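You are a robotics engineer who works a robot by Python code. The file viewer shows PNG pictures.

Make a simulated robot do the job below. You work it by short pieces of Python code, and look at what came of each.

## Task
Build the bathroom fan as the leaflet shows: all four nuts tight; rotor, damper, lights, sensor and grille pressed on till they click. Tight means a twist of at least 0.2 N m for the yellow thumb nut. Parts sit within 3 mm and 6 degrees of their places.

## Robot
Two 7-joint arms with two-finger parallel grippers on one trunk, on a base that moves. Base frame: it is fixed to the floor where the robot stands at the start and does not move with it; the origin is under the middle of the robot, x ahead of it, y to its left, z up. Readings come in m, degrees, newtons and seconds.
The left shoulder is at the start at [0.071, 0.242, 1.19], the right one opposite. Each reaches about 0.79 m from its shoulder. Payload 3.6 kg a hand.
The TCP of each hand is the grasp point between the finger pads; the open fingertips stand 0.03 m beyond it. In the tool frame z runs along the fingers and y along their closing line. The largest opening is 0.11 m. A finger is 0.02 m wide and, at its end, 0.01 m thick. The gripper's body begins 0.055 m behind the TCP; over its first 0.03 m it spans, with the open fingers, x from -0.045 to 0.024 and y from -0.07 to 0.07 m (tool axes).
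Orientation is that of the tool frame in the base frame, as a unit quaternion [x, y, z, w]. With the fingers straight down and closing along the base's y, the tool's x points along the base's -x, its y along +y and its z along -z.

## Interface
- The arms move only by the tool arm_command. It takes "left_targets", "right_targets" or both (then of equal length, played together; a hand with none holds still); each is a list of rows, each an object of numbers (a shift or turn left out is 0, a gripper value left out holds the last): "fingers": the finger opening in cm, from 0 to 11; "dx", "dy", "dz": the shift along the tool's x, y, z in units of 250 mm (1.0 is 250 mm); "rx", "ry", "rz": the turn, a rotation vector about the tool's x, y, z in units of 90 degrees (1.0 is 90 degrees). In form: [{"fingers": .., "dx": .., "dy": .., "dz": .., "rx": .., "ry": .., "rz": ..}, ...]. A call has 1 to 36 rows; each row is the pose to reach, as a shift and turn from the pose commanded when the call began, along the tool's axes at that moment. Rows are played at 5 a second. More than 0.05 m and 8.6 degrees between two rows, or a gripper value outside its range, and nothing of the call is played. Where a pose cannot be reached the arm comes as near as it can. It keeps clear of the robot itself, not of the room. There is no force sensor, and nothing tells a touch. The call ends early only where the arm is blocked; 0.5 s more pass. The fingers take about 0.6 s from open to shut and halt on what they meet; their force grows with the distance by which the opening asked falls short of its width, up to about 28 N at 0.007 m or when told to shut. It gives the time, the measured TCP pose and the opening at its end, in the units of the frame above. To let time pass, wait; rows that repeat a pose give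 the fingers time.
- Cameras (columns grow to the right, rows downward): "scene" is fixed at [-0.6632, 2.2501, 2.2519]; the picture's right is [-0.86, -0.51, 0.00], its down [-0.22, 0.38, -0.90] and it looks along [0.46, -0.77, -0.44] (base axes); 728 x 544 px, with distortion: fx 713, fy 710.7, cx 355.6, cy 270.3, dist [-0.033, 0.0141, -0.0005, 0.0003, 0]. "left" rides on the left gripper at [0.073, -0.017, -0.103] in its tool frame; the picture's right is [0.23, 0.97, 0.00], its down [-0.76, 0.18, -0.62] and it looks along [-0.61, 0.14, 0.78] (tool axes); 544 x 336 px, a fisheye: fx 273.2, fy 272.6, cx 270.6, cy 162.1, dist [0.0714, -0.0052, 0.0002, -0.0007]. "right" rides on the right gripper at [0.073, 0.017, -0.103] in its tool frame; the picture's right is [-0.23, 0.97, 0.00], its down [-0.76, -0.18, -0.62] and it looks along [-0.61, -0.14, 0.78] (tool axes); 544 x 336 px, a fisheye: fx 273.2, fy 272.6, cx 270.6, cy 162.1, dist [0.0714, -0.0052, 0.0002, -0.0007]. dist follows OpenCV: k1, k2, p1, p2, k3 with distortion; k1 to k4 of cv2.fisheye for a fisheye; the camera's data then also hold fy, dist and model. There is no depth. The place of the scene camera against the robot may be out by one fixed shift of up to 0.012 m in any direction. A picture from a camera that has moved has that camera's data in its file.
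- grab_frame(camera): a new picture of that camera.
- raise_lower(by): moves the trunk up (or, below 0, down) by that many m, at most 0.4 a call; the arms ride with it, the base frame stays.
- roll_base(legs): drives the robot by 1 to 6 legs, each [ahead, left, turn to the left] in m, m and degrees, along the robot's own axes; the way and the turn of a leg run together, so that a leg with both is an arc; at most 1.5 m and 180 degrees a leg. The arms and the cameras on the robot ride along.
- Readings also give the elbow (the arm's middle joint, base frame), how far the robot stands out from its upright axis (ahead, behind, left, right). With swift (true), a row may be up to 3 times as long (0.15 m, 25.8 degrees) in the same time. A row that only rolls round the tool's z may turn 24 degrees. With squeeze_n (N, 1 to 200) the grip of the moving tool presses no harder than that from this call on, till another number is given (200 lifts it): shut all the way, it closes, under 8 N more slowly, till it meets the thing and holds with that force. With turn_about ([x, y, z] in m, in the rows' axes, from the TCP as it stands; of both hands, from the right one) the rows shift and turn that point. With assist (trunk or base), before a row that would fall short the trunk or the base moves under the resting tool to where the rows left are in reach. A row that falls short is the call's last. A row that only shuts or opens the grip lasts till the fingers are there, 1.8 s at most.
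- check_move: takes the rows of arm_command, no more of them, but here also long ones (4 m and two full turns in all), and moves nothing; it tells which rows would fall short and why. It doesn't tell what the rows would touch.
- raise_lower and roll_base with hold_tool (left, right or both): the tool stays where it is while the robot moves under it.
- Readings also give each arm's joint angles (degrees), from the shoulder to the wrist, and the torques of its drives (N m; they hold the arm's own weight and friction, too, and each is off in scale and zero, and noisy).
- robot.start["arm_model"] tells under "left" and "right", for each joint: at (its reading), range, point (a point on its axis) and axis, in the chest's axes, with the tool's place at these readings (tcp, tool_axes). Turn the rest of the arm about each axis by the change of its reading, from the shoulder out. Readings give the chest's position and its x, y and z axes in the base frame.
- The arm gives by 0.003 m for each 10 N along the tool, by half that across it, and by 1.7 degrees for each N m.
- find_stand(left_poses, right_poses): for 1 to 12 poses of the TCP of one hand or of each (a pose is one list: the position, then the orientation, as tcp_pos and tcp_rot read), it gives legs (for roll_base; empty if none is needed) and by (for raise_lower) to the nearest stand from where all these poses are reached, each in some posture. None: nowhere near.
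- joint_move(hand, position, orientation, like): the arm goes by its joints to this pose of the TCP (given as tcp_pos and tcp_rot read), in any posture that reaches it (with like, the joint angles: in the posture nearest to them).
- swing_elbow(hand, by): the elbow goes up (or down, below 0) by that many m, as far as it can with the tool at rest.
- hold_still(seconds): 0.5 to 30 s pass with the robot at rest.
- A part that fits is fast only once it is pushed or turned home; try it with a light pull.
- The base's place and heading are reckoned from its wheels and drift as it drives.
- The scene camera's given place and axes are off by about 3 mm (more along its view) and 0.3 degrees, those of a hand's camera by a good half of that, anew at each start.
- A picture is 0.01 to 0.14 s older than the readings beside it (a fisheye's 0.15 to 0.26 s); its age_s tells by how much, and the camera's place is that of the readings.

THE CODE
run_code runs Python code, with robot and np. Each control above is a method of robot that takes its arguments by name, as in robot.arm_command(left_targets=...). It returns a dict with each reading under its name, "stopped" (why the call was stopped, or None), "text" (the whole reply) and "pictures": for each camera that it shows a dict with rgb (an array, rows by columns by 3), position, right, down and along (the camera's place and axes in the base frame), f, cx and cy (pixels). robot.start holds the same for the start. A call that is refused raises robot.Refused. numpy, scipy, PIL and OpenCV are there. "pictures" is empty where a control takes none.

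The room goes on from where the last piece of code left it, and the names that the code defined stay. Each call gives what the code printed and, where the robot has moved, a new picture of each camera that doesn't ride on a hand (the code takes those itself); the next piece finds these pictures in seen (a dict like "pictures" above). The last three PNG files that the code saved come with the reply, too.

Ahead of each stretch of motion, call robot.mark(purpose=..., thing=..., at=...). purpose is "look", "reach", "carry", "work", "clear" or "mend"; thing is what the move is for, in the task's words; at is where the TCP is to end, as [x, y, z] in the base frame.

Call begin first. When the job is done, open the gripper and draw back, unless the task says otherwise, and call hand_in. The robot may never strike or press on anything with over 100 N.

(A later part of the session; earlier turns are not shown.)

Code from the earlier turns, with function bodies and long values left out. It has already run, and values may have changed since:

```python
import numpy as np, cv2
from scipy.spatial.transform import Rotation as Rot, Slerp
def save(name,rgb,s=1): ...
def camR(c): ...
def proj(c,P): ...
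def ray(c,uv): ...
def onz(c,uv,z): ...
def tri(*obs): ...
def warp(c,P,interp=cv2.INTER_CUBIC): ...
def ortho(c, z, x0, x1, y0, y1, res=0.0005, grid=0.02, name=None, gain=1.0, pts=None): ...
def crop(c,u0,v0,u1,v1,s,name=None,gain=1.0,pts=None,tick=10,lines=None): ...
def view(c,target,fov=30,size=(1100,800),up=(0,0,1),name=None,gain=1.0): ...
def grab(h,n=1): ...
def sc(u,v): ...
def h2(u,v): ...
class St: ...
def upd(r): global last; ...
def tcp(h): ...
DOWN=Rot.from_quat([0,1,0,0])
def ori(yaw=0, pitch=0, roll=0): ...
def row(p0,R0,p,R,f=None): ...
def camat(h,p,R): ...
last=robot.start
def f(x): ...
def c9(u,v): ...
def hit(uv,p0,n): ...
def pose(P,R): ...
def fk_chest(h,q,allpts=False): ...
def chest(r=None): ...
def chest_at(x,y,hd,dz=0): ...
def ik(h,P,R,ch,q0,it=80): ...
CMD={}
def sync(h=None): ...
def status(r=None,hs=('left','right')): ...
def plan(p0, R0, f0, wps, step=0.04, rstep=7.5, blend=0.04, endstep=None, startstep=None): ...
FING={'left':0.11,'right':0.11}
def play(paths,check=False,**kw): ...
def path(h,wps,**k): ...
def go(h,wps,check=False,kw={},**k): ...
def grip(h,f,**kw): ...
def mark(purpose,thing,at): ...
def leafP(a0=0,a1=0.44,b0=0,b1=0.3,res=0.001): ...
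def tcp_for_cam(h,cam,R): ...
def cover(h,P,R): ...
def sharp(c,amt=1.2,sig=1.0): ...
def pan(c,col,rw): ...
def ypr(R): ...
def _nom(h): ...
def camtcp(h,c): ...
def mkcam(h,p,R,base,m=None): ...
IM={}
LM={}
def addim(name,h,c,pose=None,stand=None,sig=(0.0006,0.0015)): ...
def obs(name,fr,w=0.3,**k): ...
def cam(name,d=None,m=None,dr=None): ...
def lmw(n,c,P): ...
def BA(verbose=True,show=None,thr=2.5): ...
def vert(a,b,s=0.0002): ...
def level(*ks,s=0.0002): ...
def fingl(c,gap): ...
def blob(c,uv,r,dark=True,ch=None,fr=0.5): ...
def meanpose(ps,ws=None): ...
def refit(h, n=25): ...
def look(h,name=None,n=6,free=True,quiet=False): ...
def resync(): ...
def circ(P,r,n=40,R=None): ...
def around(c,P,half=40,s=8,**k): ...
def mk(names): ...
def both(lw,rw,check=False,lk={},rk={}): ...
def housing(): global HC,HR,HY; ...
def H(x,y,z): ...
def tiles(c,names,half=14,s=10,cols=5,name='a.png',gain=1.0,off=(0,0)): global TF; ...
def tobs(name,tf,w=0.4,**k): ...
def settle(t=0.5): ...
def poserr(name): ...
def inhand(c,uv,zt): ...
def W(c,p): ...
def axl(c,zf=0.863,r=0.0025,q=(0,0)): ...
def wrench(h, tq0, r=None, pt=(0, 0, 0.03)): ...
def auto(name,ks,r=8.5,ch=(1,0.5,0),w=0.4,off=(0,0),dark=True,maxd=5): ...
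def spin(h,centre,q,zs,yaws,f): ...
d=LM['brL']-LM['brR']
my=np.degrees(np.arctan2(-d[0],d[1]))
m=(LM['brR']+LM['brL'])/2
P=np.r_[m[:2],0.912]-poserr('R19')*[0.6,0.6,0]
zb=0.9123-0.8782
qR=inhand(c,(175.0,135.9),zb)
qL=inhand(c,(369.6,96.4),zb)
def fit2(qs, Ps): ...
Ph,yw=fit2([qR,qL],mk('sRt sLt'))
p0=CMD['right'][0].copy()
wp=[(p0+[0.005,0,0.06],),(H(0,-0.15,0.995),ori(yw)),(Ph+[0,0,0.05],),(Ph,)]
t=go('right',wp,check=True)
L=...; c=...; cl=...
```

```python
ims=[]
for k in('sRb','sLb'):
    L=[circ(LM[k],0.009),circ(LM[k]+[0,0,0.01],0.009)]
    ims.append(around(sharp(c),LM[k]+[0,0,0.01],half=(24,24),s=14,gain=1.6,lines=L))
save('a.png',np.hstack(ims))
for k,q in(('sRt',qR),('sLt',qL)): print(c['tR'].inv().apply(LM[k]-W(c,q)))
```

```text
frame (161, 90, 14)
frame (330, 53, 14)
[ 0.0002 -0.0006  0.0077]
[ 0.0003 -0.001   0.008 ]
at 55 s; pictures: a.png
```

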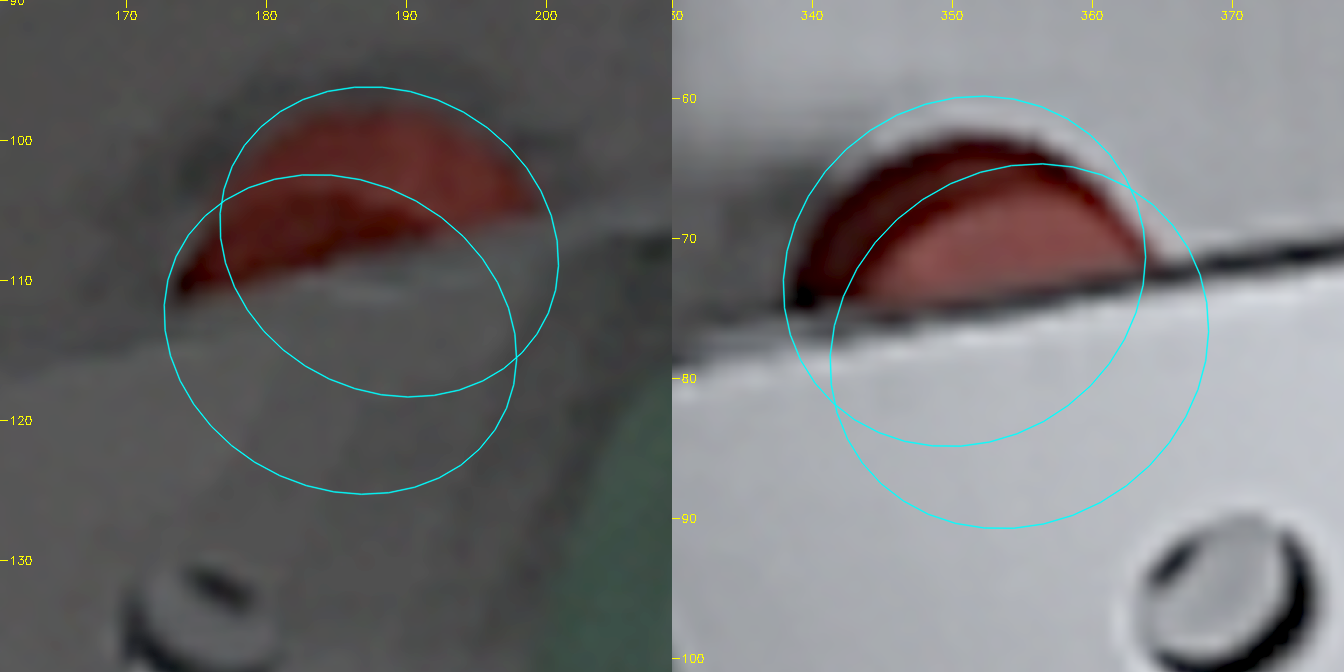

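```python
TQ0=last['right_joint torques']
p,Rr=CMD['right'];p=p+Rr.apply([-0.0003,-0.0011,0])
mark('carry','motor',np.r_[p[:2],0.909])
go('right',[(np.r_[p[:2],0.932],),(np.r_[p[:2],0.923],)],step=0.007,blend=0.001)
status(hs=['right']);F=wrench('right',TQ0);print(F)
if last['right_tcp_pos'][2]<0.9262:
    go('right',[(np.r_[p[:2],0.908],)],step=0.01);status(hs=['right']);print(wrench('right',TQ0))
settle();c=look('right','R22',free=False);cl=look('left','L8')
crop(sharp(c),140,55,400,185,5.3,name='a.png',pts=mk('sRt sLt'),gain=1.3)
crop(sharp(cl),200,20,300,130,8,name='b.png',pts=mk('sRt sRb sLt sLb'),gain=1.3)
```

```text
t 56.5 stopped: None
right [0.5908 0.1615 0.9239] yaw/pitch/roll [-12.06   0.2   -0.25] gap 0.0456 q [92.5, -2.8, -96.8, 72.8, -123.7, 98.4, -121.7] tq [12.75, 0.07, 8.5, 0.69, 0.01, 0.12, -0.08] elbow [0.4953, -0.1103, 1.1583]
[0.0715 0.6742 0.3097]
t 57.4 stopped: None
right [0.5914 0.1609 0.9111] yaw/pitch/roll [-12.06   0.1   -0.13] gap 0.0456 q [91.1, -3.3, -97.5, 71.4, -124.0, 97.1, -121.8] tq [11.21, -0.13, 6.38, 0.35, -0.1, -0.07, -0.02] elbow [0.4955, -0.109, 1.1463]
[-0.6697  0.0254  6.2094]
right R22 pose [0.5917 0.1609 0.9112] [-12.02   0.07  -0.19] meas-cmd mm [0.6 0.  3.2] deg [ 0.15 -0.09 -0.08] gap 0.0456
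left L8 pose [0.6524 0.3621 1.0212] [-102.05   42.04   -0.2 ] meas-cmd mm [-0.3 -0.2 -0.4] deg [ 0.01 -0.04  0.07] gap 0.1104
at 58 s; pictures: scene, a.png, b.png
```

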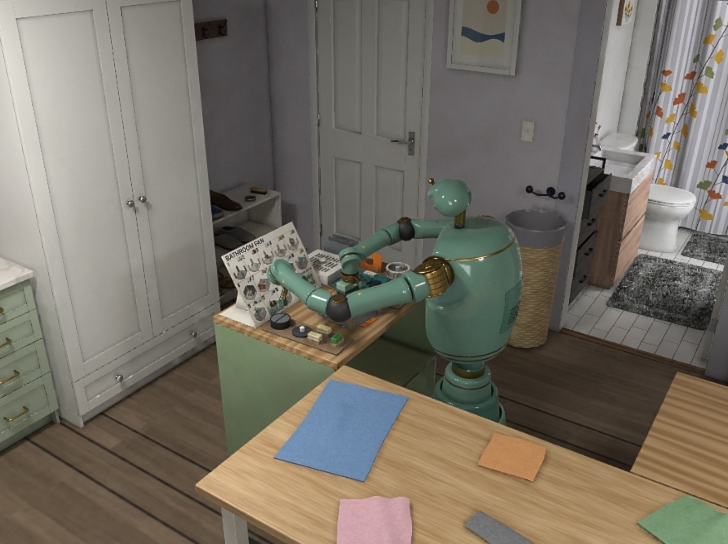

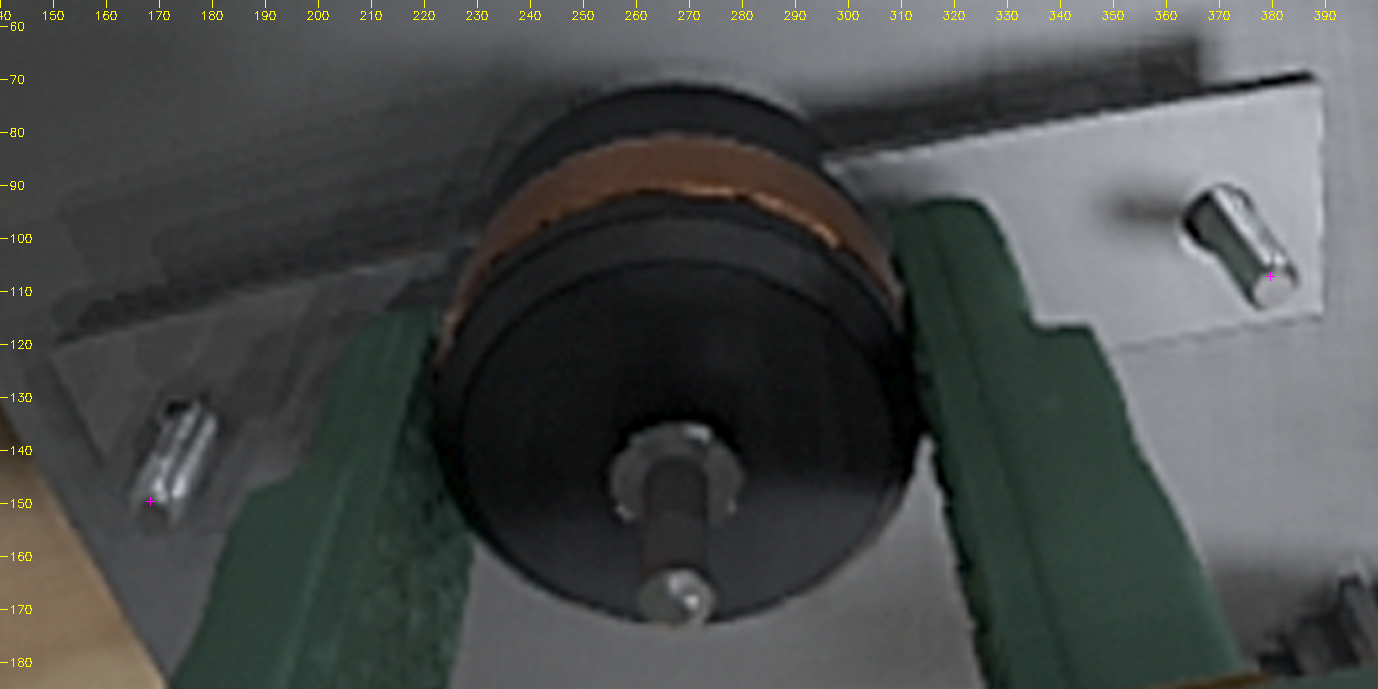

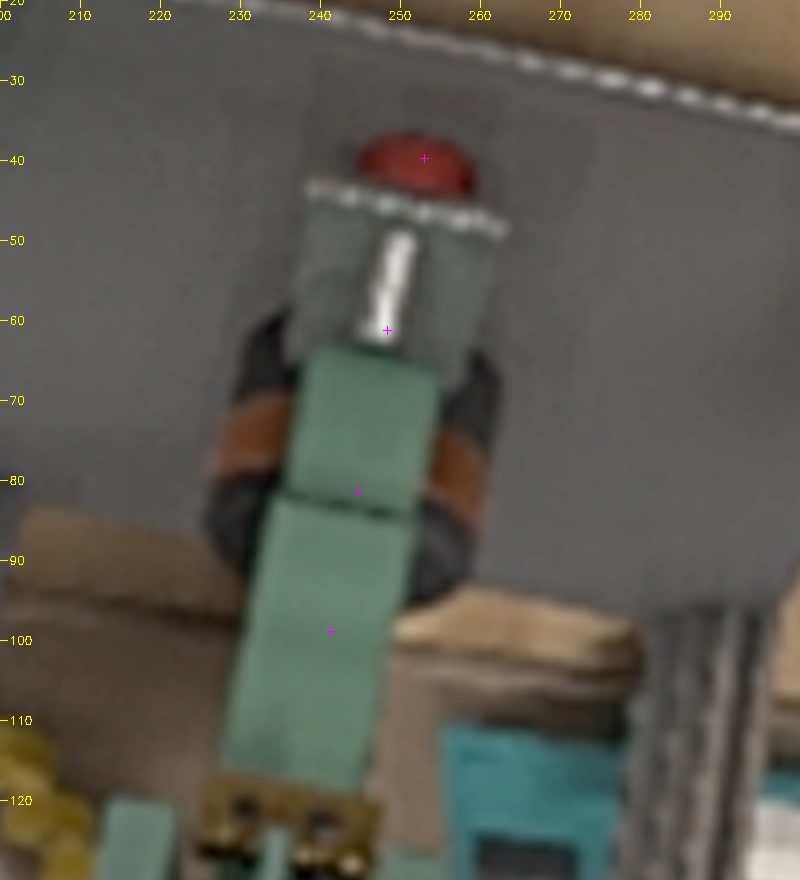

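```python
obs('R22',(140,55,5.3),w=0.5,sLt=(1274,290),sRt=(155,511));IM['R22']['sig']=(0.0008,0.002)
p0=CMD['right'][0].copy()
mark('clear','motor',p0+[0,0,0.08])
play({'right':[(p0+[0,0,0.002],CMD['right'][1],0.060)]})
Ph=np.r_[LM['nut1'][:2],0.925]
wp=[(p0+[0,0,0.085],),(H(-0.005,-0.14,0.995),ori(-8),0.05),(Ph+[0,0,0.05],ori(-3),0.044),(Ph,ori(-3))]
mark('reach','yellow thumb nut',Ph)
go('right',wp);settle();status(hs=['right'])
c=look('right','R23');cl=look('left','L9')
auto('R23','nut1 nut2 nut3');auto('R23','dR dL',r=5,ch=(1,1,1))
crop(sharp(c),80,30,400,215,4,name='a.png',pts=mk('nut3 nut2 nut1'),gain=1.3,tick=20)
crop(sharp(cl),180,20,300,150,8,name='b.png',pts=mk('sRt sRb sLt sLb'),gain=1.3)
```

```text
t 62.1 stopped: None
right [ 0.4659 -0.0458  0.9285] yaw/pitch/roll [-3.09 -0.11  0.23] gap 0.0445 q [93.4, 39.3, -101.0, 129.2, -131.6, 98.1, -115.5] tq [9.33, 1.25, 6.88, 1.15, 0.05, 0.04, -0.08] elbow [0.4442, -0.3295, 1.1654]
right R23 pose [ 0.4666 -0.0461  0.9265] [-3.07 -0.08  0.09] meas-cmd mm [-1.3  0.3  2.5] deg [-0.16  0.13 -0.13] gap 0.0445
left L9 pose [0.6526 0.3622 1.0212] [-102.05   42.04   -0.2 ] meas-cmd mm [ 0.  -0.1 -0.3] deg [ 0.01 -0.03  0.07] gap 0.1104
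nut1 [269.25 105.33] [ 0.88 -1.89]
nut2 [185.77 122.95] [ 1.82 -2.89]
nut3 [116.3  142.79] [ 0.5  -0.11]
dR [277.57 267.47] [ 1.83 10.26]
dL [305.34 265.03] [ 3.84 11.1 ]
at 62 s; pictures: scene, a.png, b.png
```

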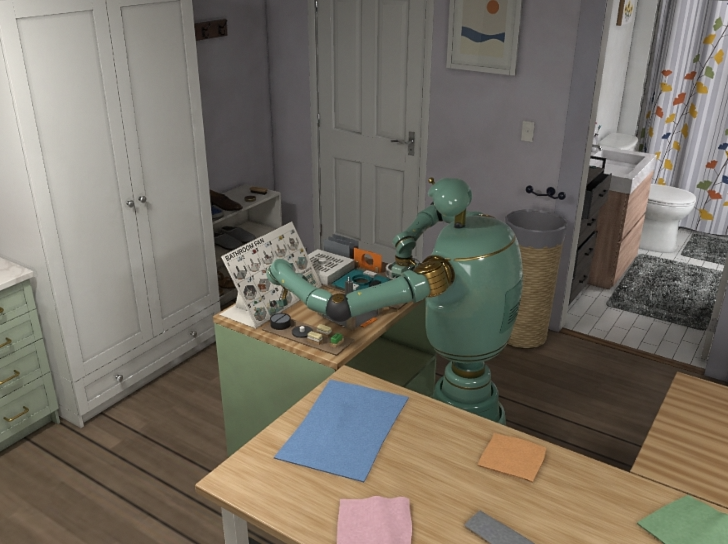

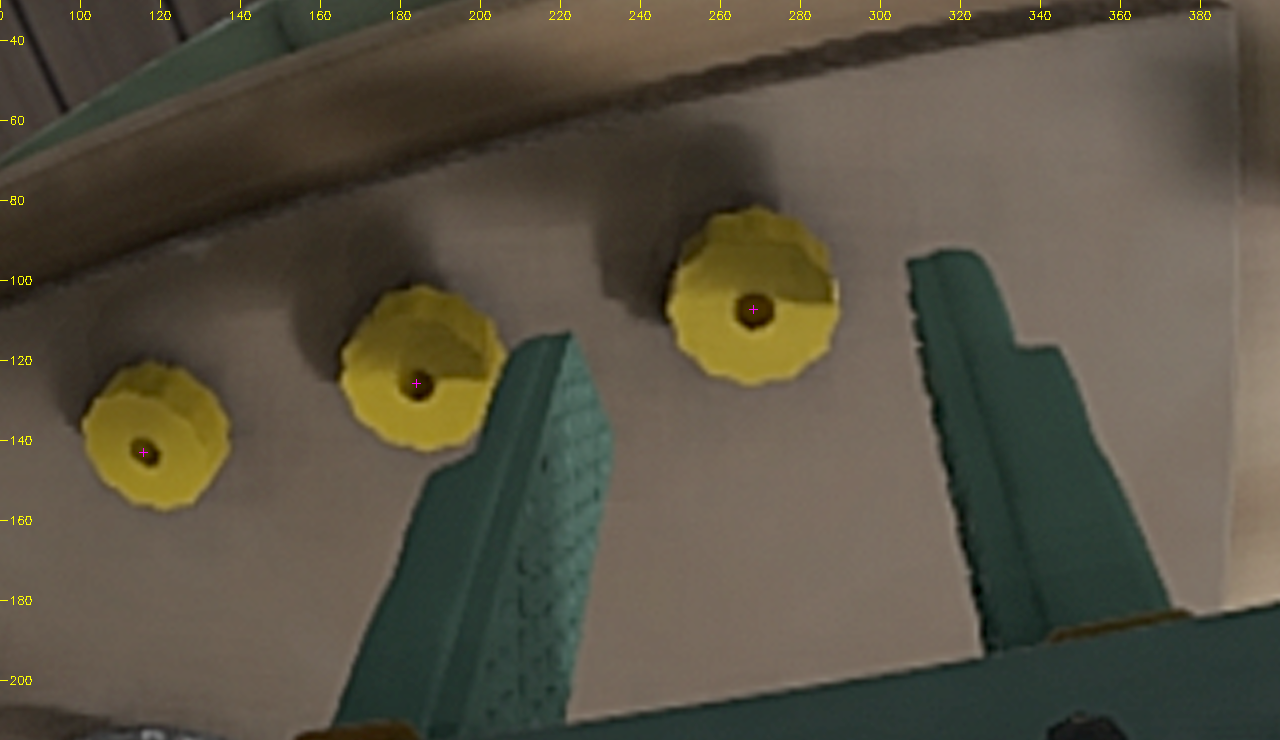

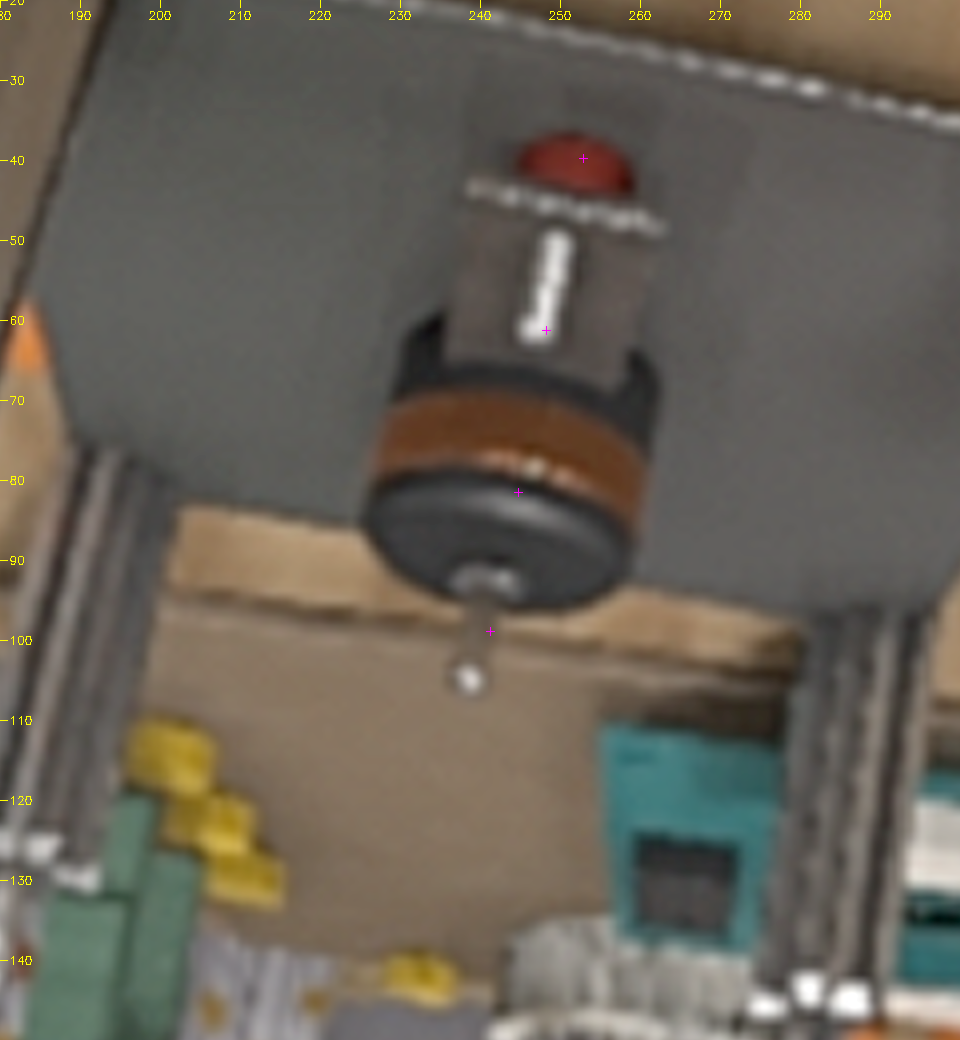

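```python
obs('R23',(80,30,4),w=0.4,nut1=(754,311),nut2=(417,384),nut3=(145,453))
BA(show=['s','nut'])
P=np.r_[LM['nut1'][:2],0.8985]-poserr('R23')*[0.6,0.6,0];print(P,poserr('R23'))
mark('reach','yellow thumb nut',P)
go('right',[(P,None,0.038)],step=0.02)
grip('right',0.017)
settle();status(hs=['right']);c=look('right','R24')
around(sharp(c),W(c,[0,0,0.025]),half=(45,40),s=9,name='a.png',gain=1.5,pts=[W(c,[0,0,0.0195])],lines=[circ(W(c,[0,0,0.0195]),0.013),circ(W(c,[0,0,0.0315]),0.013)]);
```

```text
chi2 177.5 dof 224
left [-0.47  1.04 -2.  ] [ 0.07 -0.06  0.06] sd [0.31 0.22 0.36]
right [-0.99  1.    1.7 ] [-0.08  0.05  0.  ] sd [0.29 0.22 0.36]
scene [-0.56 -4.03 -6.87] [ 0.2   0.13 -0.17] sd [8.93 8.68 8.94]
drift 0 [ 1.79 -0.68] -0.03
  outlier R1 sLt [1.27 0.7 ]
  outlier L2 pBRt [-0.23  1.69]
shaft [ 0.532  -0.0541  0.925 ] [0.5 0.4 0.7]
sRb [0.5787 0.1053 0.8628] [0.3 0.4 0.6]
sRt [0.5787 0.1053 0.8927] [0.3 0.4 0.5]
sLb [0.6029 0.2186 0.8628] [0.4 0.3 0.6]
sLt [0.6029 0.2186 0.8927] [0.4 0.3 0.5]
nut3 [ 0.4609 -0.158   0.8801] [0.4 0.3 0.5]
nut2 [ 0.4642 -0.102   0.8801] [0.3 0.3 0.5]
nut1 [ 0.4675 -0.0463  0.8801] [0.4 0.3 0.5]
nut4 [ 0.4988 -0.2686  0.8801] [0.6 0.5 0.5]
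[ 0.468  -0.0464  0.8985] [-0.0009  0.0001  0.0013]
t 64.1 stopped: None
right [ 0.4667 -0.0455  0.8991] yaw/pitch/roll [-3.09  0.23 -0.12] gap 0.0251 q [90.2, 38.9, -103.3, 127.5, -135.1, 95.1, -114.5] tq [9.38, 0.47, 7.15, 1.41, 0.03, 0.03, -0.06] elbow [0.4435, -0.3255, 1.1501]
right R24 pose [ 0.4676 -0.0459  0.8987] [-3.03  0.1  -0.06] meas-cmd mm [-0.7  0.8  0.3] deg [ 0.1  -0.22 -0.05] gap 0.0251
frame (222, 83, 9)
at 64 s; pictures: scene, a.png
```

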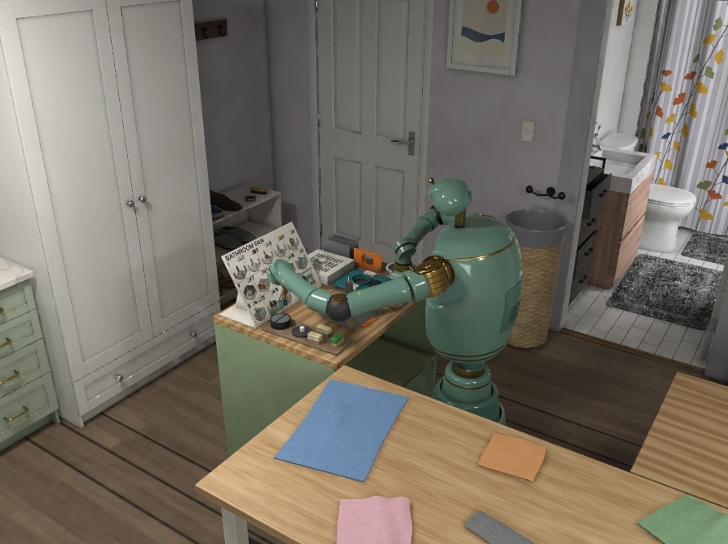

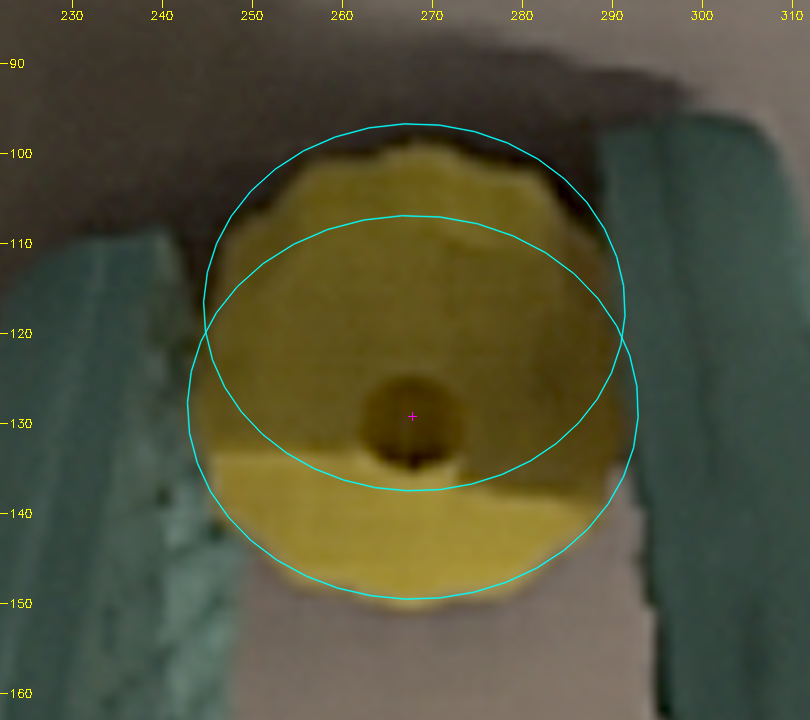

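```python
q=inhand(c,(267.8,130.0),0.019);print(q)
p0=CMD['right'][0].copy();Rs=ori(36)
Ph=LM['sRt']+[0,0,0.038]-Rs.apply([q[0],q[1],0])+[0,-0.001,0]
wp=[(p0+[0.005,0.0,0.07],),(H(-0.005,-0.15,0.99),ori(15)),(Ph+[0,0,0.05],Rs),(Ph,Rs)]
t=go('right',wp,check=True)
if 'every row' in t:
    mark('carry','yellow thumb nut',Ph)
    go('right',wp,endstep=0.005);settle();status(hs=['right']);print([l for l in last['text'].split('\n') if 'allow' in l])
    c=look('right','R25');cl=look('left','L10')
    around(sharp(c),W(c,[0,0,0.03]),half=(75,55),s=8,name='a.png',gain=1.5,pts=[(267.8,130),LM['sRb'],LM['sRt']],lines=axl(c,zf=0.877,r=0.003,q=q)+[circ(LM['sRb']+[0,0,0.014],0.004)]);
    around(sharp(cl),LM['sRt'],half=(35,30),s=12,name='b.png',gain=1.3,pts=mk('sRt'),lines=[circ(W(c,q),0.013),circ(W(c,q+[0,0,0.011]),0.013)]);
    save('c.png',c['rgb'],2)
```

```text
[-0.0001 -0.      0.019 ]
every row is in reach
t 67.3 stopped: None
right [0.5789 0.1051 0.9313] yaw/pitch/roll [35.75 -0.22 -0.07] gap 0.0251 q [97.5, 7.6, -101.3, 86.9, -118.2, 94.0, -164.4] tq [11.93, 0.9, 7.92, 0.13, 0.04, 0.03, -0.08] elbow [0.4988, -0.1679, 1.1786]
[]
right R25 pose [0.5789 0.1045 0.9308] [35.87 -0.1  -0.02] meas-cmd mm [0.4 0.5 0.3] deg [-0.08  0.18 -0.22] gap 0.0251
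left L10 pose [0.6525 0.3622 1.0212] [-102.07   42.03   -0.21] meas-cmd mm [-0.   0.  -0.3] deg [ 0.02 -0.04  0.03] gap 0.1104
frame (192, 64, 8)
frame (206, 68, 12)
at 67 s; pictures: scene, a.png, b.png, c.png
```

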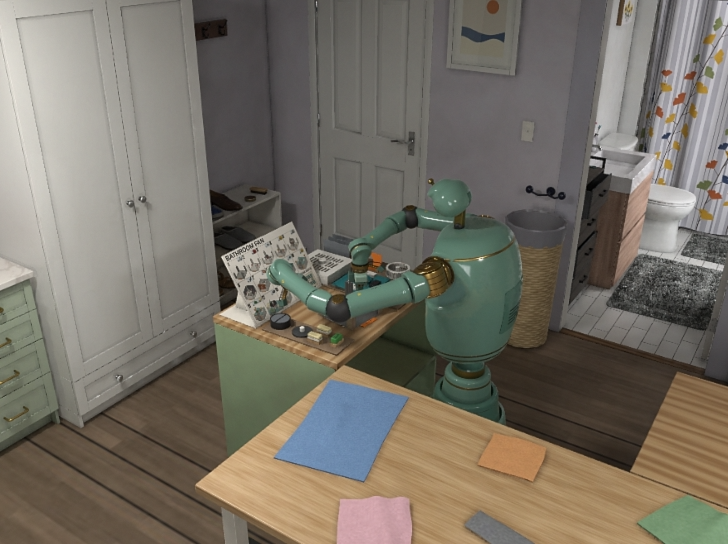

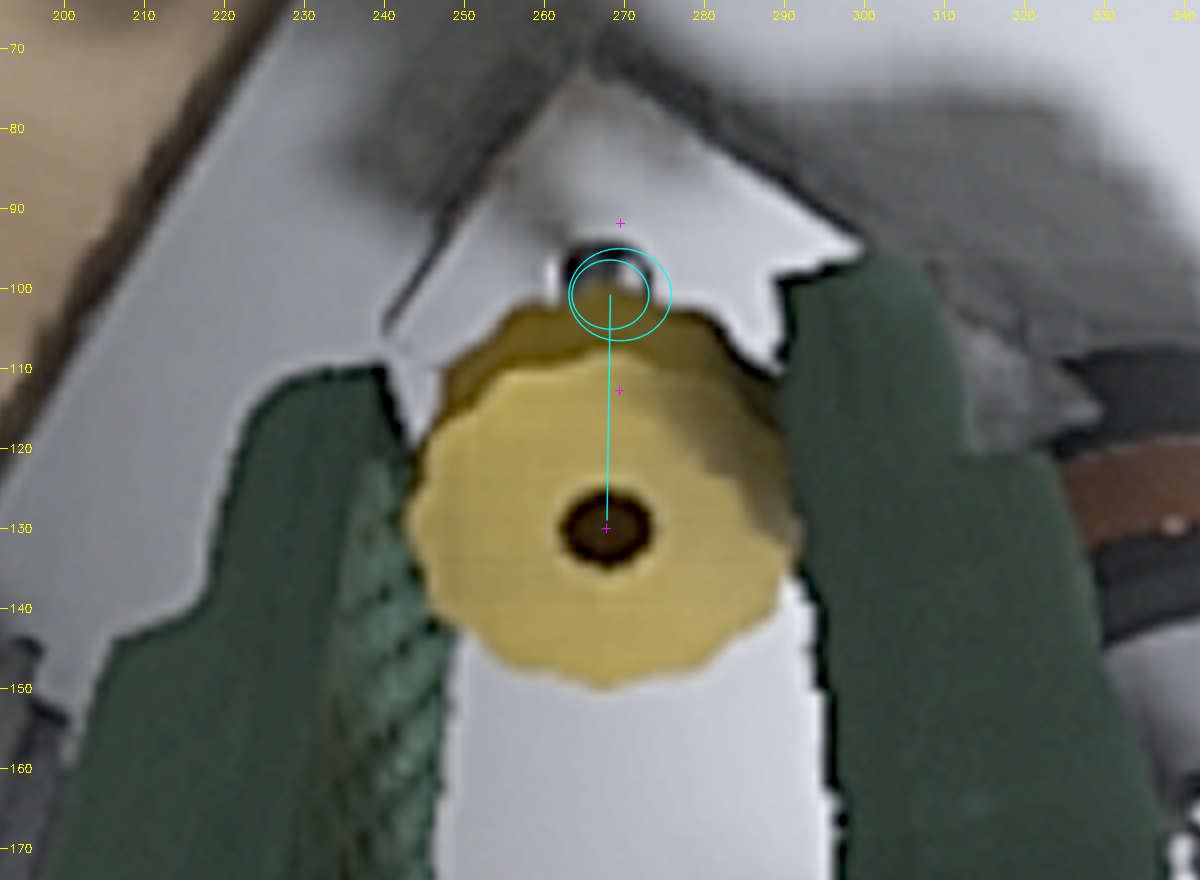

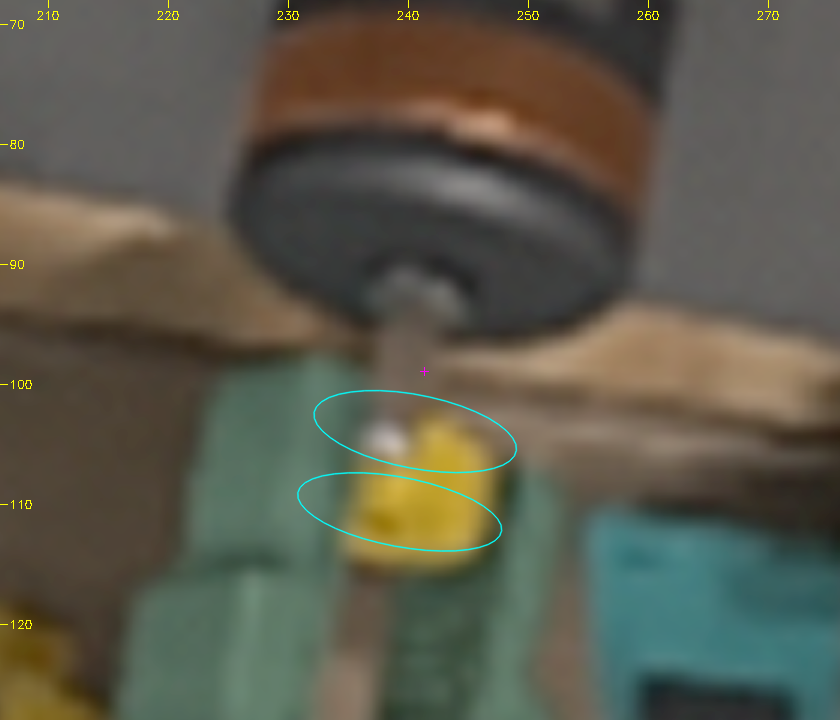

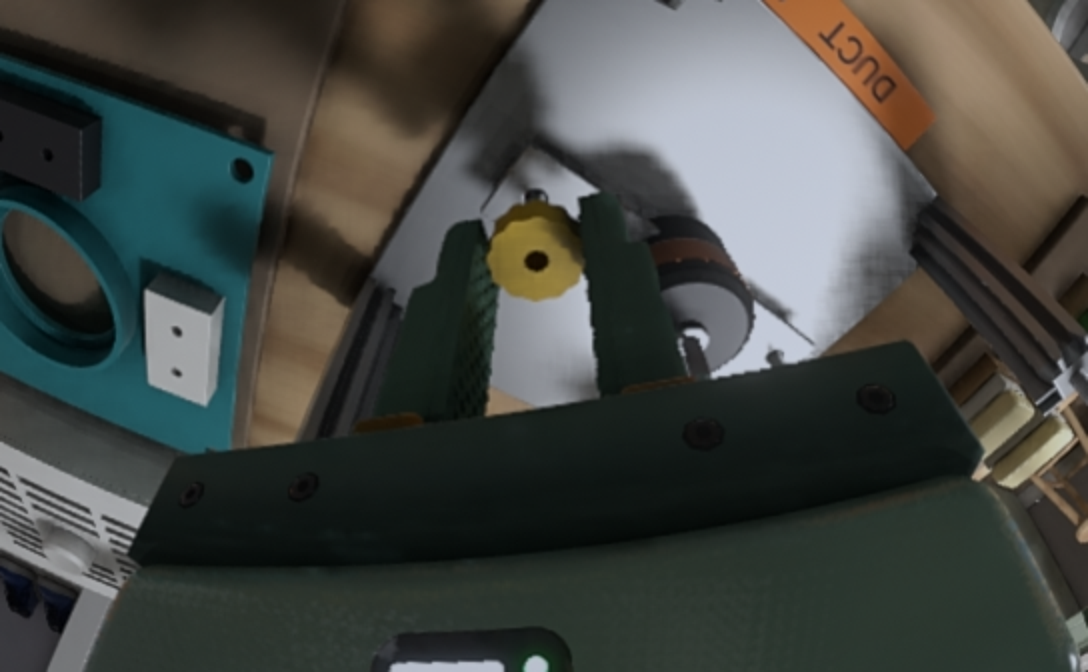

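```python
auto('R25','dFL dL wL1 wL2',r=5.5,ch=(1,1,1))
TQ0=last['right_joint torques']
p,Rr=CMD['right'];cen=p+Rr.apply([0.0003,0.0002,0]);q=np.zeros(3)
pts=spin('right',cen,q,[0.928,0.9255,0.923,0.9215,0.920,0.919,0.919,0.919],36-np.array([2,8,16,24,32,40,48,56]),0.017)
mark('work','yellow thumb nut',np.r_[cen[:2],0.908])
play({'right':pts});settle();status(hs=['right']);print(wrench('right',TQ0))
c=look('right','R26',free=False)
around(sharp(c),W(c,[0,0,0.03]),half=(55,45),s=8,name='a.png',gain=1.5,pts=[(267.8,130),LM['sRt']],lines=axl(c,zf=0.877,r=0.003,q=q));
```

```text
dFL [121.45  84.82] [ 0.06 -0.83]
dL [23.68 77.19] [0.01 0.39]
wL1 [ 88.15 165.31] [ 0.03 -0.49]
wL2 [ 88.03 185.95] [-0.09 -0.52]
t 69.7 stopped: None
right [0.578  0.105  0.9198] yaw/pitch/roll [-19.92   0.02   0.11] gap 0.0251 q [91.2, 8.3, -95.8, 86.5, -127.0, 99.5, -111.5] tq [11.91, -0.58, 7.66, 0.95, 0.27, 0.22, -0.11] elbow [0.4954, -0.1711, 1.1494]
[ 1.3308 -0.064  -0.418 ]
right R26 pose [0.5788 0.1043 0.9195] [-19.95   0.02   0.01] meas-cmd mm [0.4 0.  0.5] deg [-0.01 -0.02  0.05] gap 0.0251
frame (212, 74, 8)
at 70 s; pictures: scene, a.png
```

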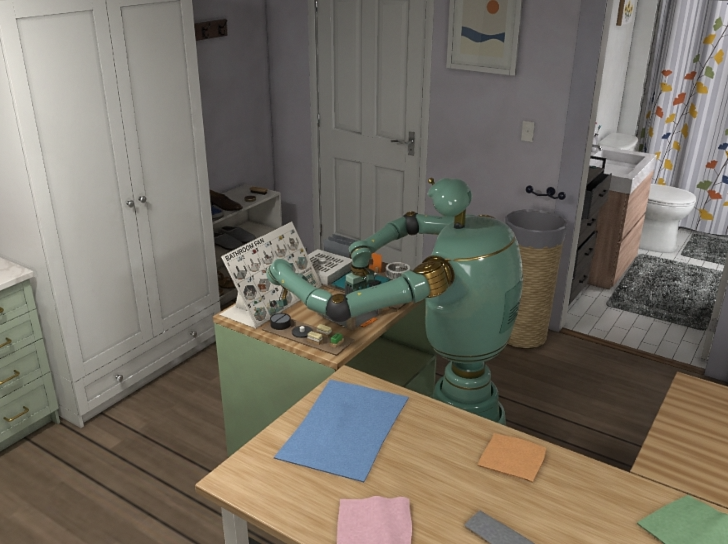

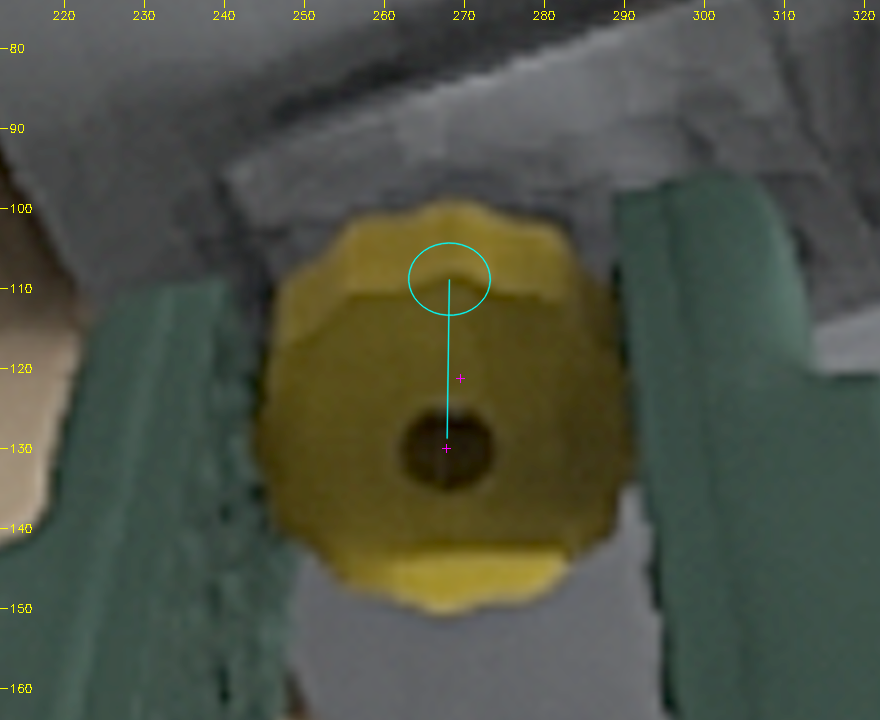

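```python
pts=spin('right',cen,q,[0.917,0.915,0.913,0.9115,0.9105],-20-np.array([8,16,24,32,40]),0.017)
play({'right':pts});status(hs=['right']);print(wrench('right',TQ0))
```

```text
t 71.1 stopped: None
right [0.5783 0.1052 0.9137] yaw/pitch/roll [-59.9    0.1   -0.06] gap 0.0251 q [86.5, 8.4, -91.1, 86.2, -134.4, 104.6, -74.5] tq [9.32, -0.27, 6.14, 0.93, 0.15, 0.18, -0.07] elbow [0.4955, -0.1721, 1.1267]
[ 0.9175 -0.163   5.1595]
at 71 s; pictures: scene
```

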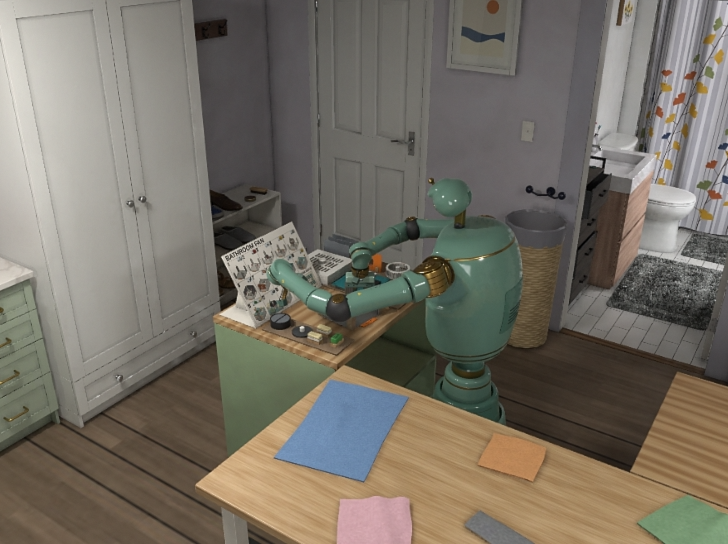

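```python
def fkpos(h,r=None):
    r=r or last;cp,cR=chest(r);P,T=fk_chest(h,r[h+'_joint angles']);return cp+cR@P
def roll(h,deg,dz=0,per=22,f=None,dxy=(0,0)):
    # deg>0: clockwise seen from above
    p,R=CMD[h];n=int(np.ceil(abs(deg)/per));f=FING[h] if f is None else f
    return play({h:[(p+np.array([dxy[0],dxy[1],dz])*k/n,R*Rot.from_euler('z',deg*k/n,degrees=True),f) for k in range(1,n+1)]})
def brief(h):
    p,R=tcp(h);print('t',last['time'],'z %.4f fk %.4f cmd %.4f'%(p[2],fkpos(h)[2],CMD[h][0][2]),'dxy',np.round((p-CMD[h][0])[:2]*1e3,1),'lag %.1f'%np.degrees((R.inv()*CMD[h][1]).as_rotvec()[2]),'q7',last[h+'_joint angles'][6],'tq',last[h+'_joint torques'],'gap',last[h+'_finger_gap'])
brief('right')
mark('work','yellow thumb nut',np.r_[cen[:2],0.908])
roll('right',110);brief('right')
if abs(last['right_joint torques'][6]+0.08)<0.15:
    roll('right',110);brief('right')
settle();c=look('right','R27',free=False)
around(sharp(c),W(c,[0,0,0.03]),half=(55,45),s=8,name='a.png',gain=1.5,pts=[(267.8,130),LM['sRt']]);
```

```text
t 71.1 z 0.9137 fk 0.9133 cmd 0.9105 dxy [-0.   0.9] lag 0.1 q7 -74.5 tq [9.32, -0.27, 6.14, 0.93, 0.15, 0.18, -0.07] gap 0.0251
t 72.5 z 0.9134 fk 0.9129 cmd 0.9105 dxy [-0.4  1.2] lag -0.1 q7 30.7 tq [10.16, -0.83, 6.49, 1.25, 0.16, 0.28, -0.06] gap 0.0251
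t 73.9 z 0.9125 fk 0.9132 cmd 0.9105 dxy [-0.   0.2] lag -0.1 q7 139.1 tq [10.46, -0.28, 6.79, 0.88, -0.18, 0.03, -0.06] gap 0.0251
right R27 pose [0.5793 0.1052 0.9124] [79.84  0.07 -0.2 ] meas-cmd mm [0.9 0.9 1.9] deg [ 0.1   0.19 -0.16] gap 0.0251
frame (212, 74, 8)
at 74 s; pictures: scene, a.png
```

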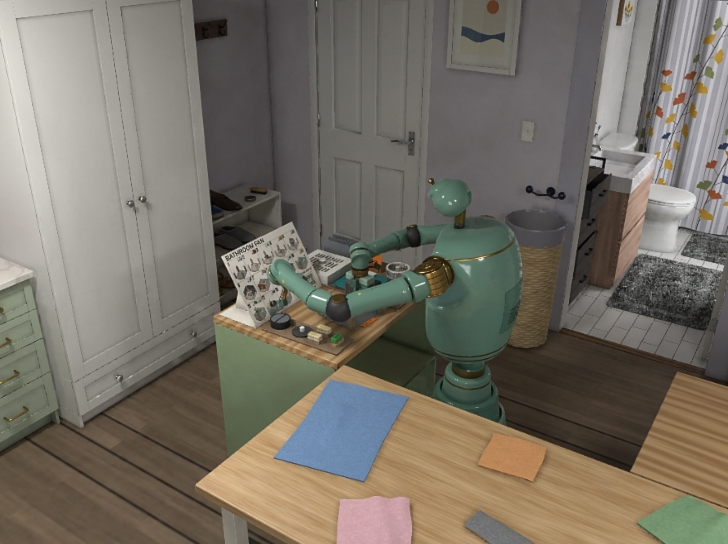

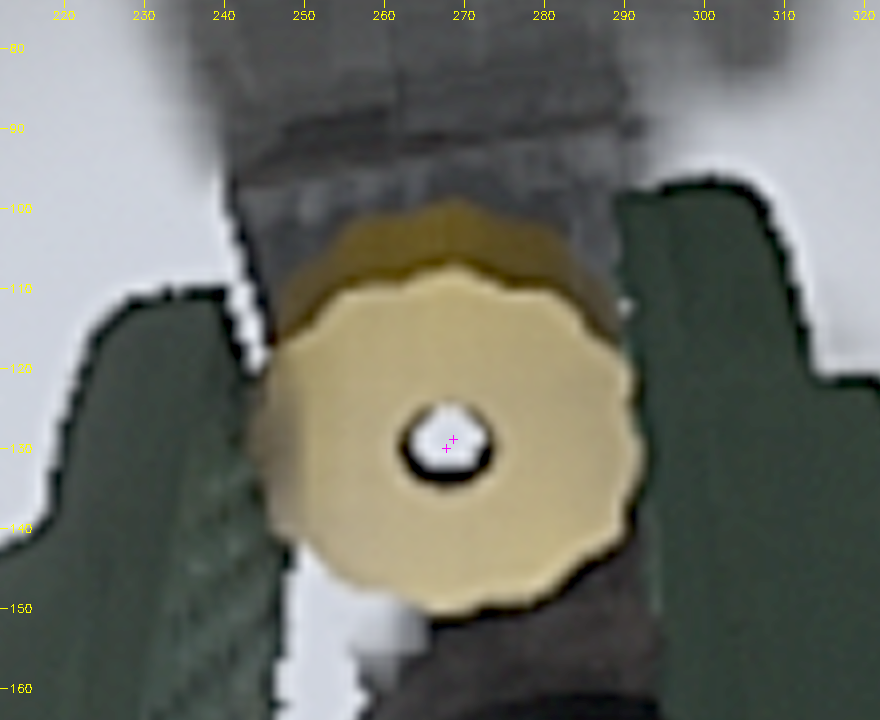

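```python
def rollrows(p,R,deg,f,per=23.7,dz=0):
    n=int(np.ceil(abs(deg)/per));return [(p+[0,0,dz*k/n],R*Rot.from_euler('z',deg*k/n,degrees=True),f) for k in range(1,n+1)]
def rewind(h,pre=0,back=330,fo=0.035,fc=0.019,dz=0):
    p,R=CMD[h];rows=[]
    if pre: rows+=rollrows(p,R,pre,FING[h]);R=rows[-1][1];rows.append(rows[-1])
    rows.append((p,R,fo))
    rows+=rollrows(p,R,-back,fo);p,R,_=rows[-1]
    rows.append((p+[0,0,dz],R,fo));rows.append((p+[0,0,dz],R,fc))
    return play({h:rows})
def nutpic(h,name,zt=0.025):
    c=look(h,None,free=False,quiet=True);return c,crop(sharp(c),222,85,314,165,5,gain=1.5,name=name)
rewind('right',pre=24,back=330);brief('right')
ims=[nutpic('right',None)[1]]
for i in range(3):
    roll('right',110,dz=-0.0003);brief('right')
    if abs(last['right_joint torques'][6]+0.07)>0.12: break
settle();ims.append(nutpic('right',None)[1]);save('a.png',np.hstack(ims))
```

```text
t 79.2 z 0.9110 fk 0.9111 cmd 0.9105 dxy [-0.   0.3] lag 0.2 q7 -149.2 tq [11.54, 1.94, 6.66, -0.1, 0.1, 0.13, -0.06] gap 0.0248
t 80.7 z 0.9107 fk 0.9121 cmd 0.9102 dxy [-0.   0.5] lag -0.2 q7 -41.2 tq [12.14, 0.93, 7.95, -0.01, 0.15, 0.22, -0.09] gap 0.0247
t 82.0 z 0.9110 fk 0.9120 cmd 0.9099 dxy [-0.2  0.7] lag 0.1 q7 62.6 tq [13.09, -0.56, 8.75, 0.3, -0.25, -0.19, -0.08] gap 0.0247
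t 83.5 z 0.9107 fk 0.9114 cmd 0.9096 dxy [0.1 0.2] lag -0.2 q7 161.3 tq [12.29, -1.5, 8.84, 1.44, -0.32, -0.19, -0.03] gap 0.0247
at 84 s; pictures: scene, a.png
```

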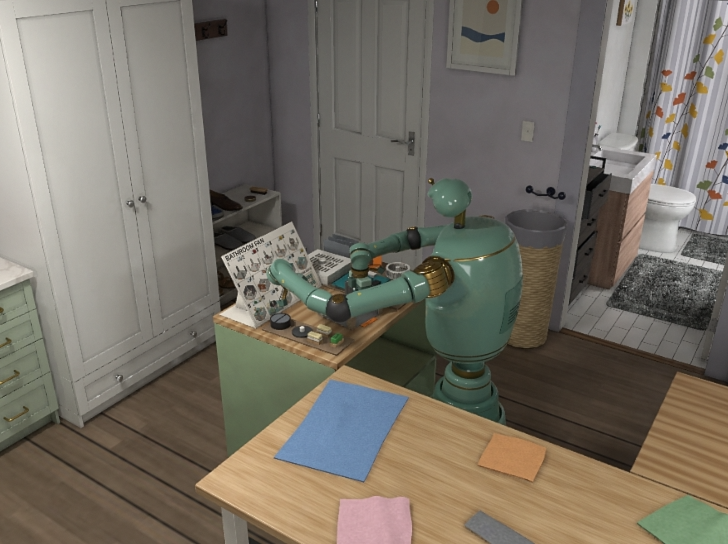

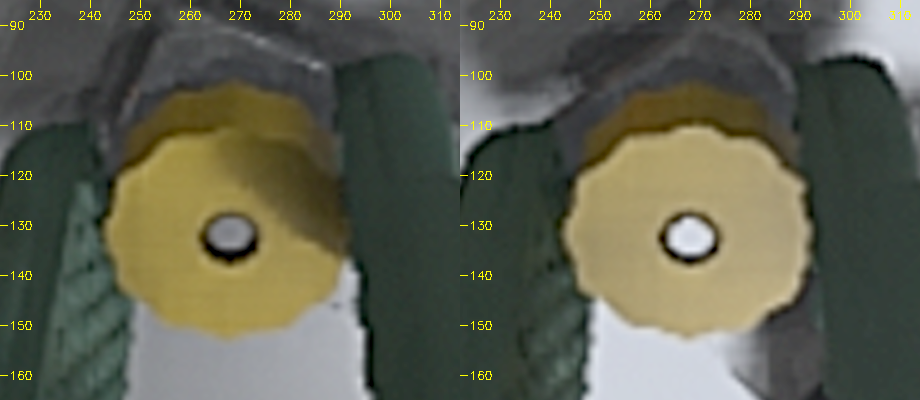

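```python
def stroke(h,base,chunks=(110,110,110),thr=0.12,pitch=0.001):
    for d in chunks:
        roll(h,d,dz=-pitch*d/360);brief(h)
        if last['stopped'] or abs(last[h+'_joint torques'][6]-base)>thr: return True
    return False
ims=[]
for k in range(2):
    rewind('right',back=330);brief('right')
    done=stroke('right',-0.07)
    settle();ims.append(nutpic('right',None)[1])
    if done: break
save('a.png',np.hstack(ims))
```

```text
t 88.2 z 0.9100 fk 0.9096 cmd 0.9096 dxy [-0.1  0. ] lag 0.3 q7 -149.3 tq [10.97, 1.86, 6.66, -0.16, 0.09, 0.17, -0.04] gap 0.0243
t 89.7 z 0.9103 fk 0.9105 cmd 0.9093 dxy [-0.7  0.3] lag 0.0 q7 -41.5 tq [12.42, -0.43, 8.27, 0.51, 0.27, 0.03, -0.11] gap 0.0242
t 91.3 z 0.9100 fk 0.9105 cmd 0.9090 dxy [-0.2 -0.2] lag 0.2 q7 62.6 tq [12.09, -0.81, 8.17, 0.85, 0.22, 0.19, -0.04] gap 0.0242
t 93.0 z 0.9098 fk 0.9108 cmd 0.9087 dxy [0.1 0.4] lag 0.1 q7 161.7 tq [12.09, -1.0, 8.72, 1.73, -0.24, -0.2, -0.02] gap 0.0242
t 98.0 z 0.9102 fk 0.9111 cmd 0.9087 dxy [0.1 0.8] lag -0.1 q7 -148.7 tq [11.14, -0.39, 7.38, 0.14, 0.38, 0.01, -0.13] gap 0.0241
t 99.4 z 0.9100 fk 0.9104 cmd 0.9084 dxy [0.3 0.3] lag 0.2 q7 -41.4 tq [11.04, -1.29, 8.04, 0.7, 0.45, 0.08, -0.05] gap 0.0241
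t 100.8 z 0.9097 fk 0.9100 cmd 0.9081 dxy [0.4 0.1] lag -0.0 q7 63.1 tq [11.3, -1.76, 8.91, 1.52, 0.45, 0.02, -0.05] gap 0.0241
t 102.4 z 0.9095 fk 0.9105 cmd 0.9078 dxy [0.2 0. ] lag -0.2 q7 163.0 tq [11.24, -0.5, 7.14, 1.95, 0.14, 0.15, -0.06] gap 0.0241
at 103 s; pictures: scene, a.png
```

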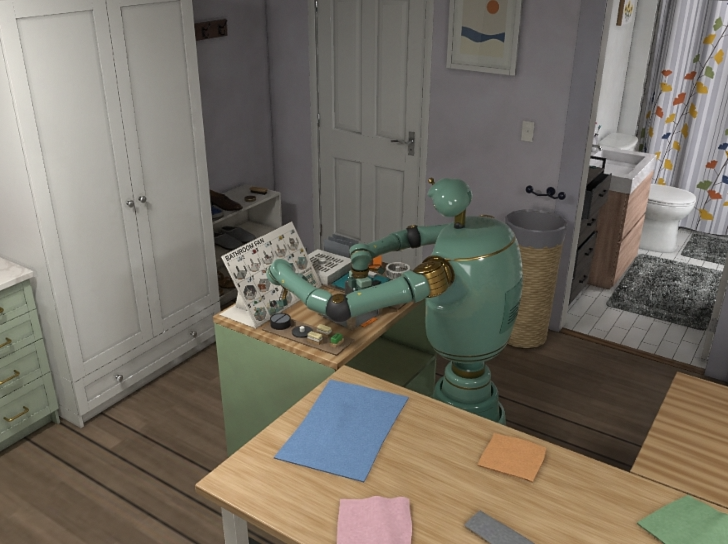

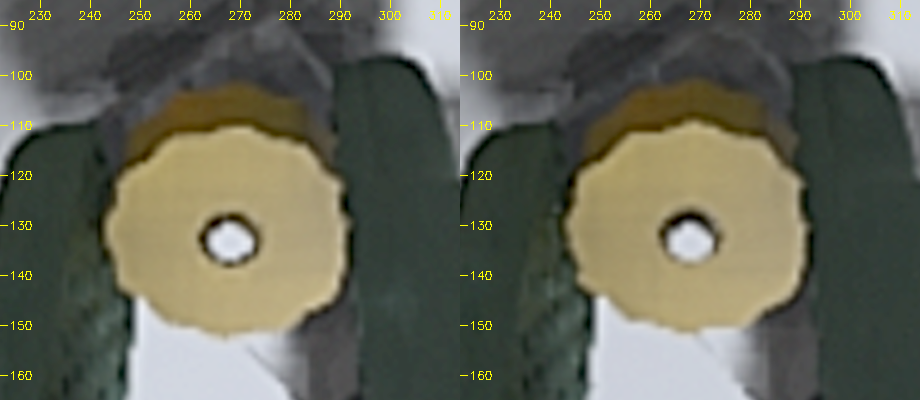

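```python
ims=[]
for k in range(2):
    rewind('right',back=330,dz=0.0012);brief('right')
    done=stroke('right',-0.07)
    settle();ims.append(nutpic('right',None)[1])
    if done: break
save('a.png',np.hstack(ims))
```

```text
t 107.0 z 0.9097 fk 0.9099 cmd 0.9090 dxy [0.9 1.4] lag 0.2 q7 -149.1 tq [11.51, 0.3, 7.1, 0.07, 0.6, 0.44, -0.12] gap 0.0196
t 108.5 z 0.9113 fk 0.9106 cmd 0.9087 dxy [-0.3 -0.2] lag 0.0 q7 -41.5 tq [12.21, -0.05, 7.8, -0.33, 0.08, 0.08, -0.11] gap 0.0196
t 109.9 z 0.9098 fk 0.9106 cmd 0.9084 dxy [-0.   0.4] lag -0.3 q7 63.7 tq [11.71, -0.65, 7.68, 0.49, 0.04, 0.0, -0.13] gap 0.0196
t 111.4 z 0.9086 fk 0.9104 cmd 0.9081 dxy [-0.9  0.3] lag -0.6 q7 163.9 tq [11.24, -1.79, 7.95, 1.4, 0.05, 0.02, -0.09] gap 0.0196
t 116.1 z 0.9101 fk 0.9104 cmd 0.9093 dxy [-1.  0.] lag -0.2 q7 -148.5 tq [12.02, 1.81, 7.68, -0.36, 0.04, 0.01, -0.07] gap 0.0196
t 117.6 z 0.9099 fk 0.9104 cmd 0.9089 dxy [-0.7  0.5] lag 0.0 q7 -40.9 tq [12.02, 1.21, 7.6, -0.03, 0.02, -0.01, -0.14] gap 0.0196
t 119.1 z 0.9096 fk 0.9106 cmd 0.9086 dxy [0.1 0.2] lag -0.5 q7 64.8 tq [11.66, 0.37, 8.22, 0.76, -0.02, -0.05, -0.07] gap 0.0196
t 120.6 z 0.9094 fk 0.9109 cmd 0.9083 dxy [1.5 0.4] lag 0.1 q7 163.6 tq [12.11, -0.59, 7.73, 1.72, 0.12, 0.08, -0.06] gap 0.0196
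at 121 s; pictures: scene, a.png
```

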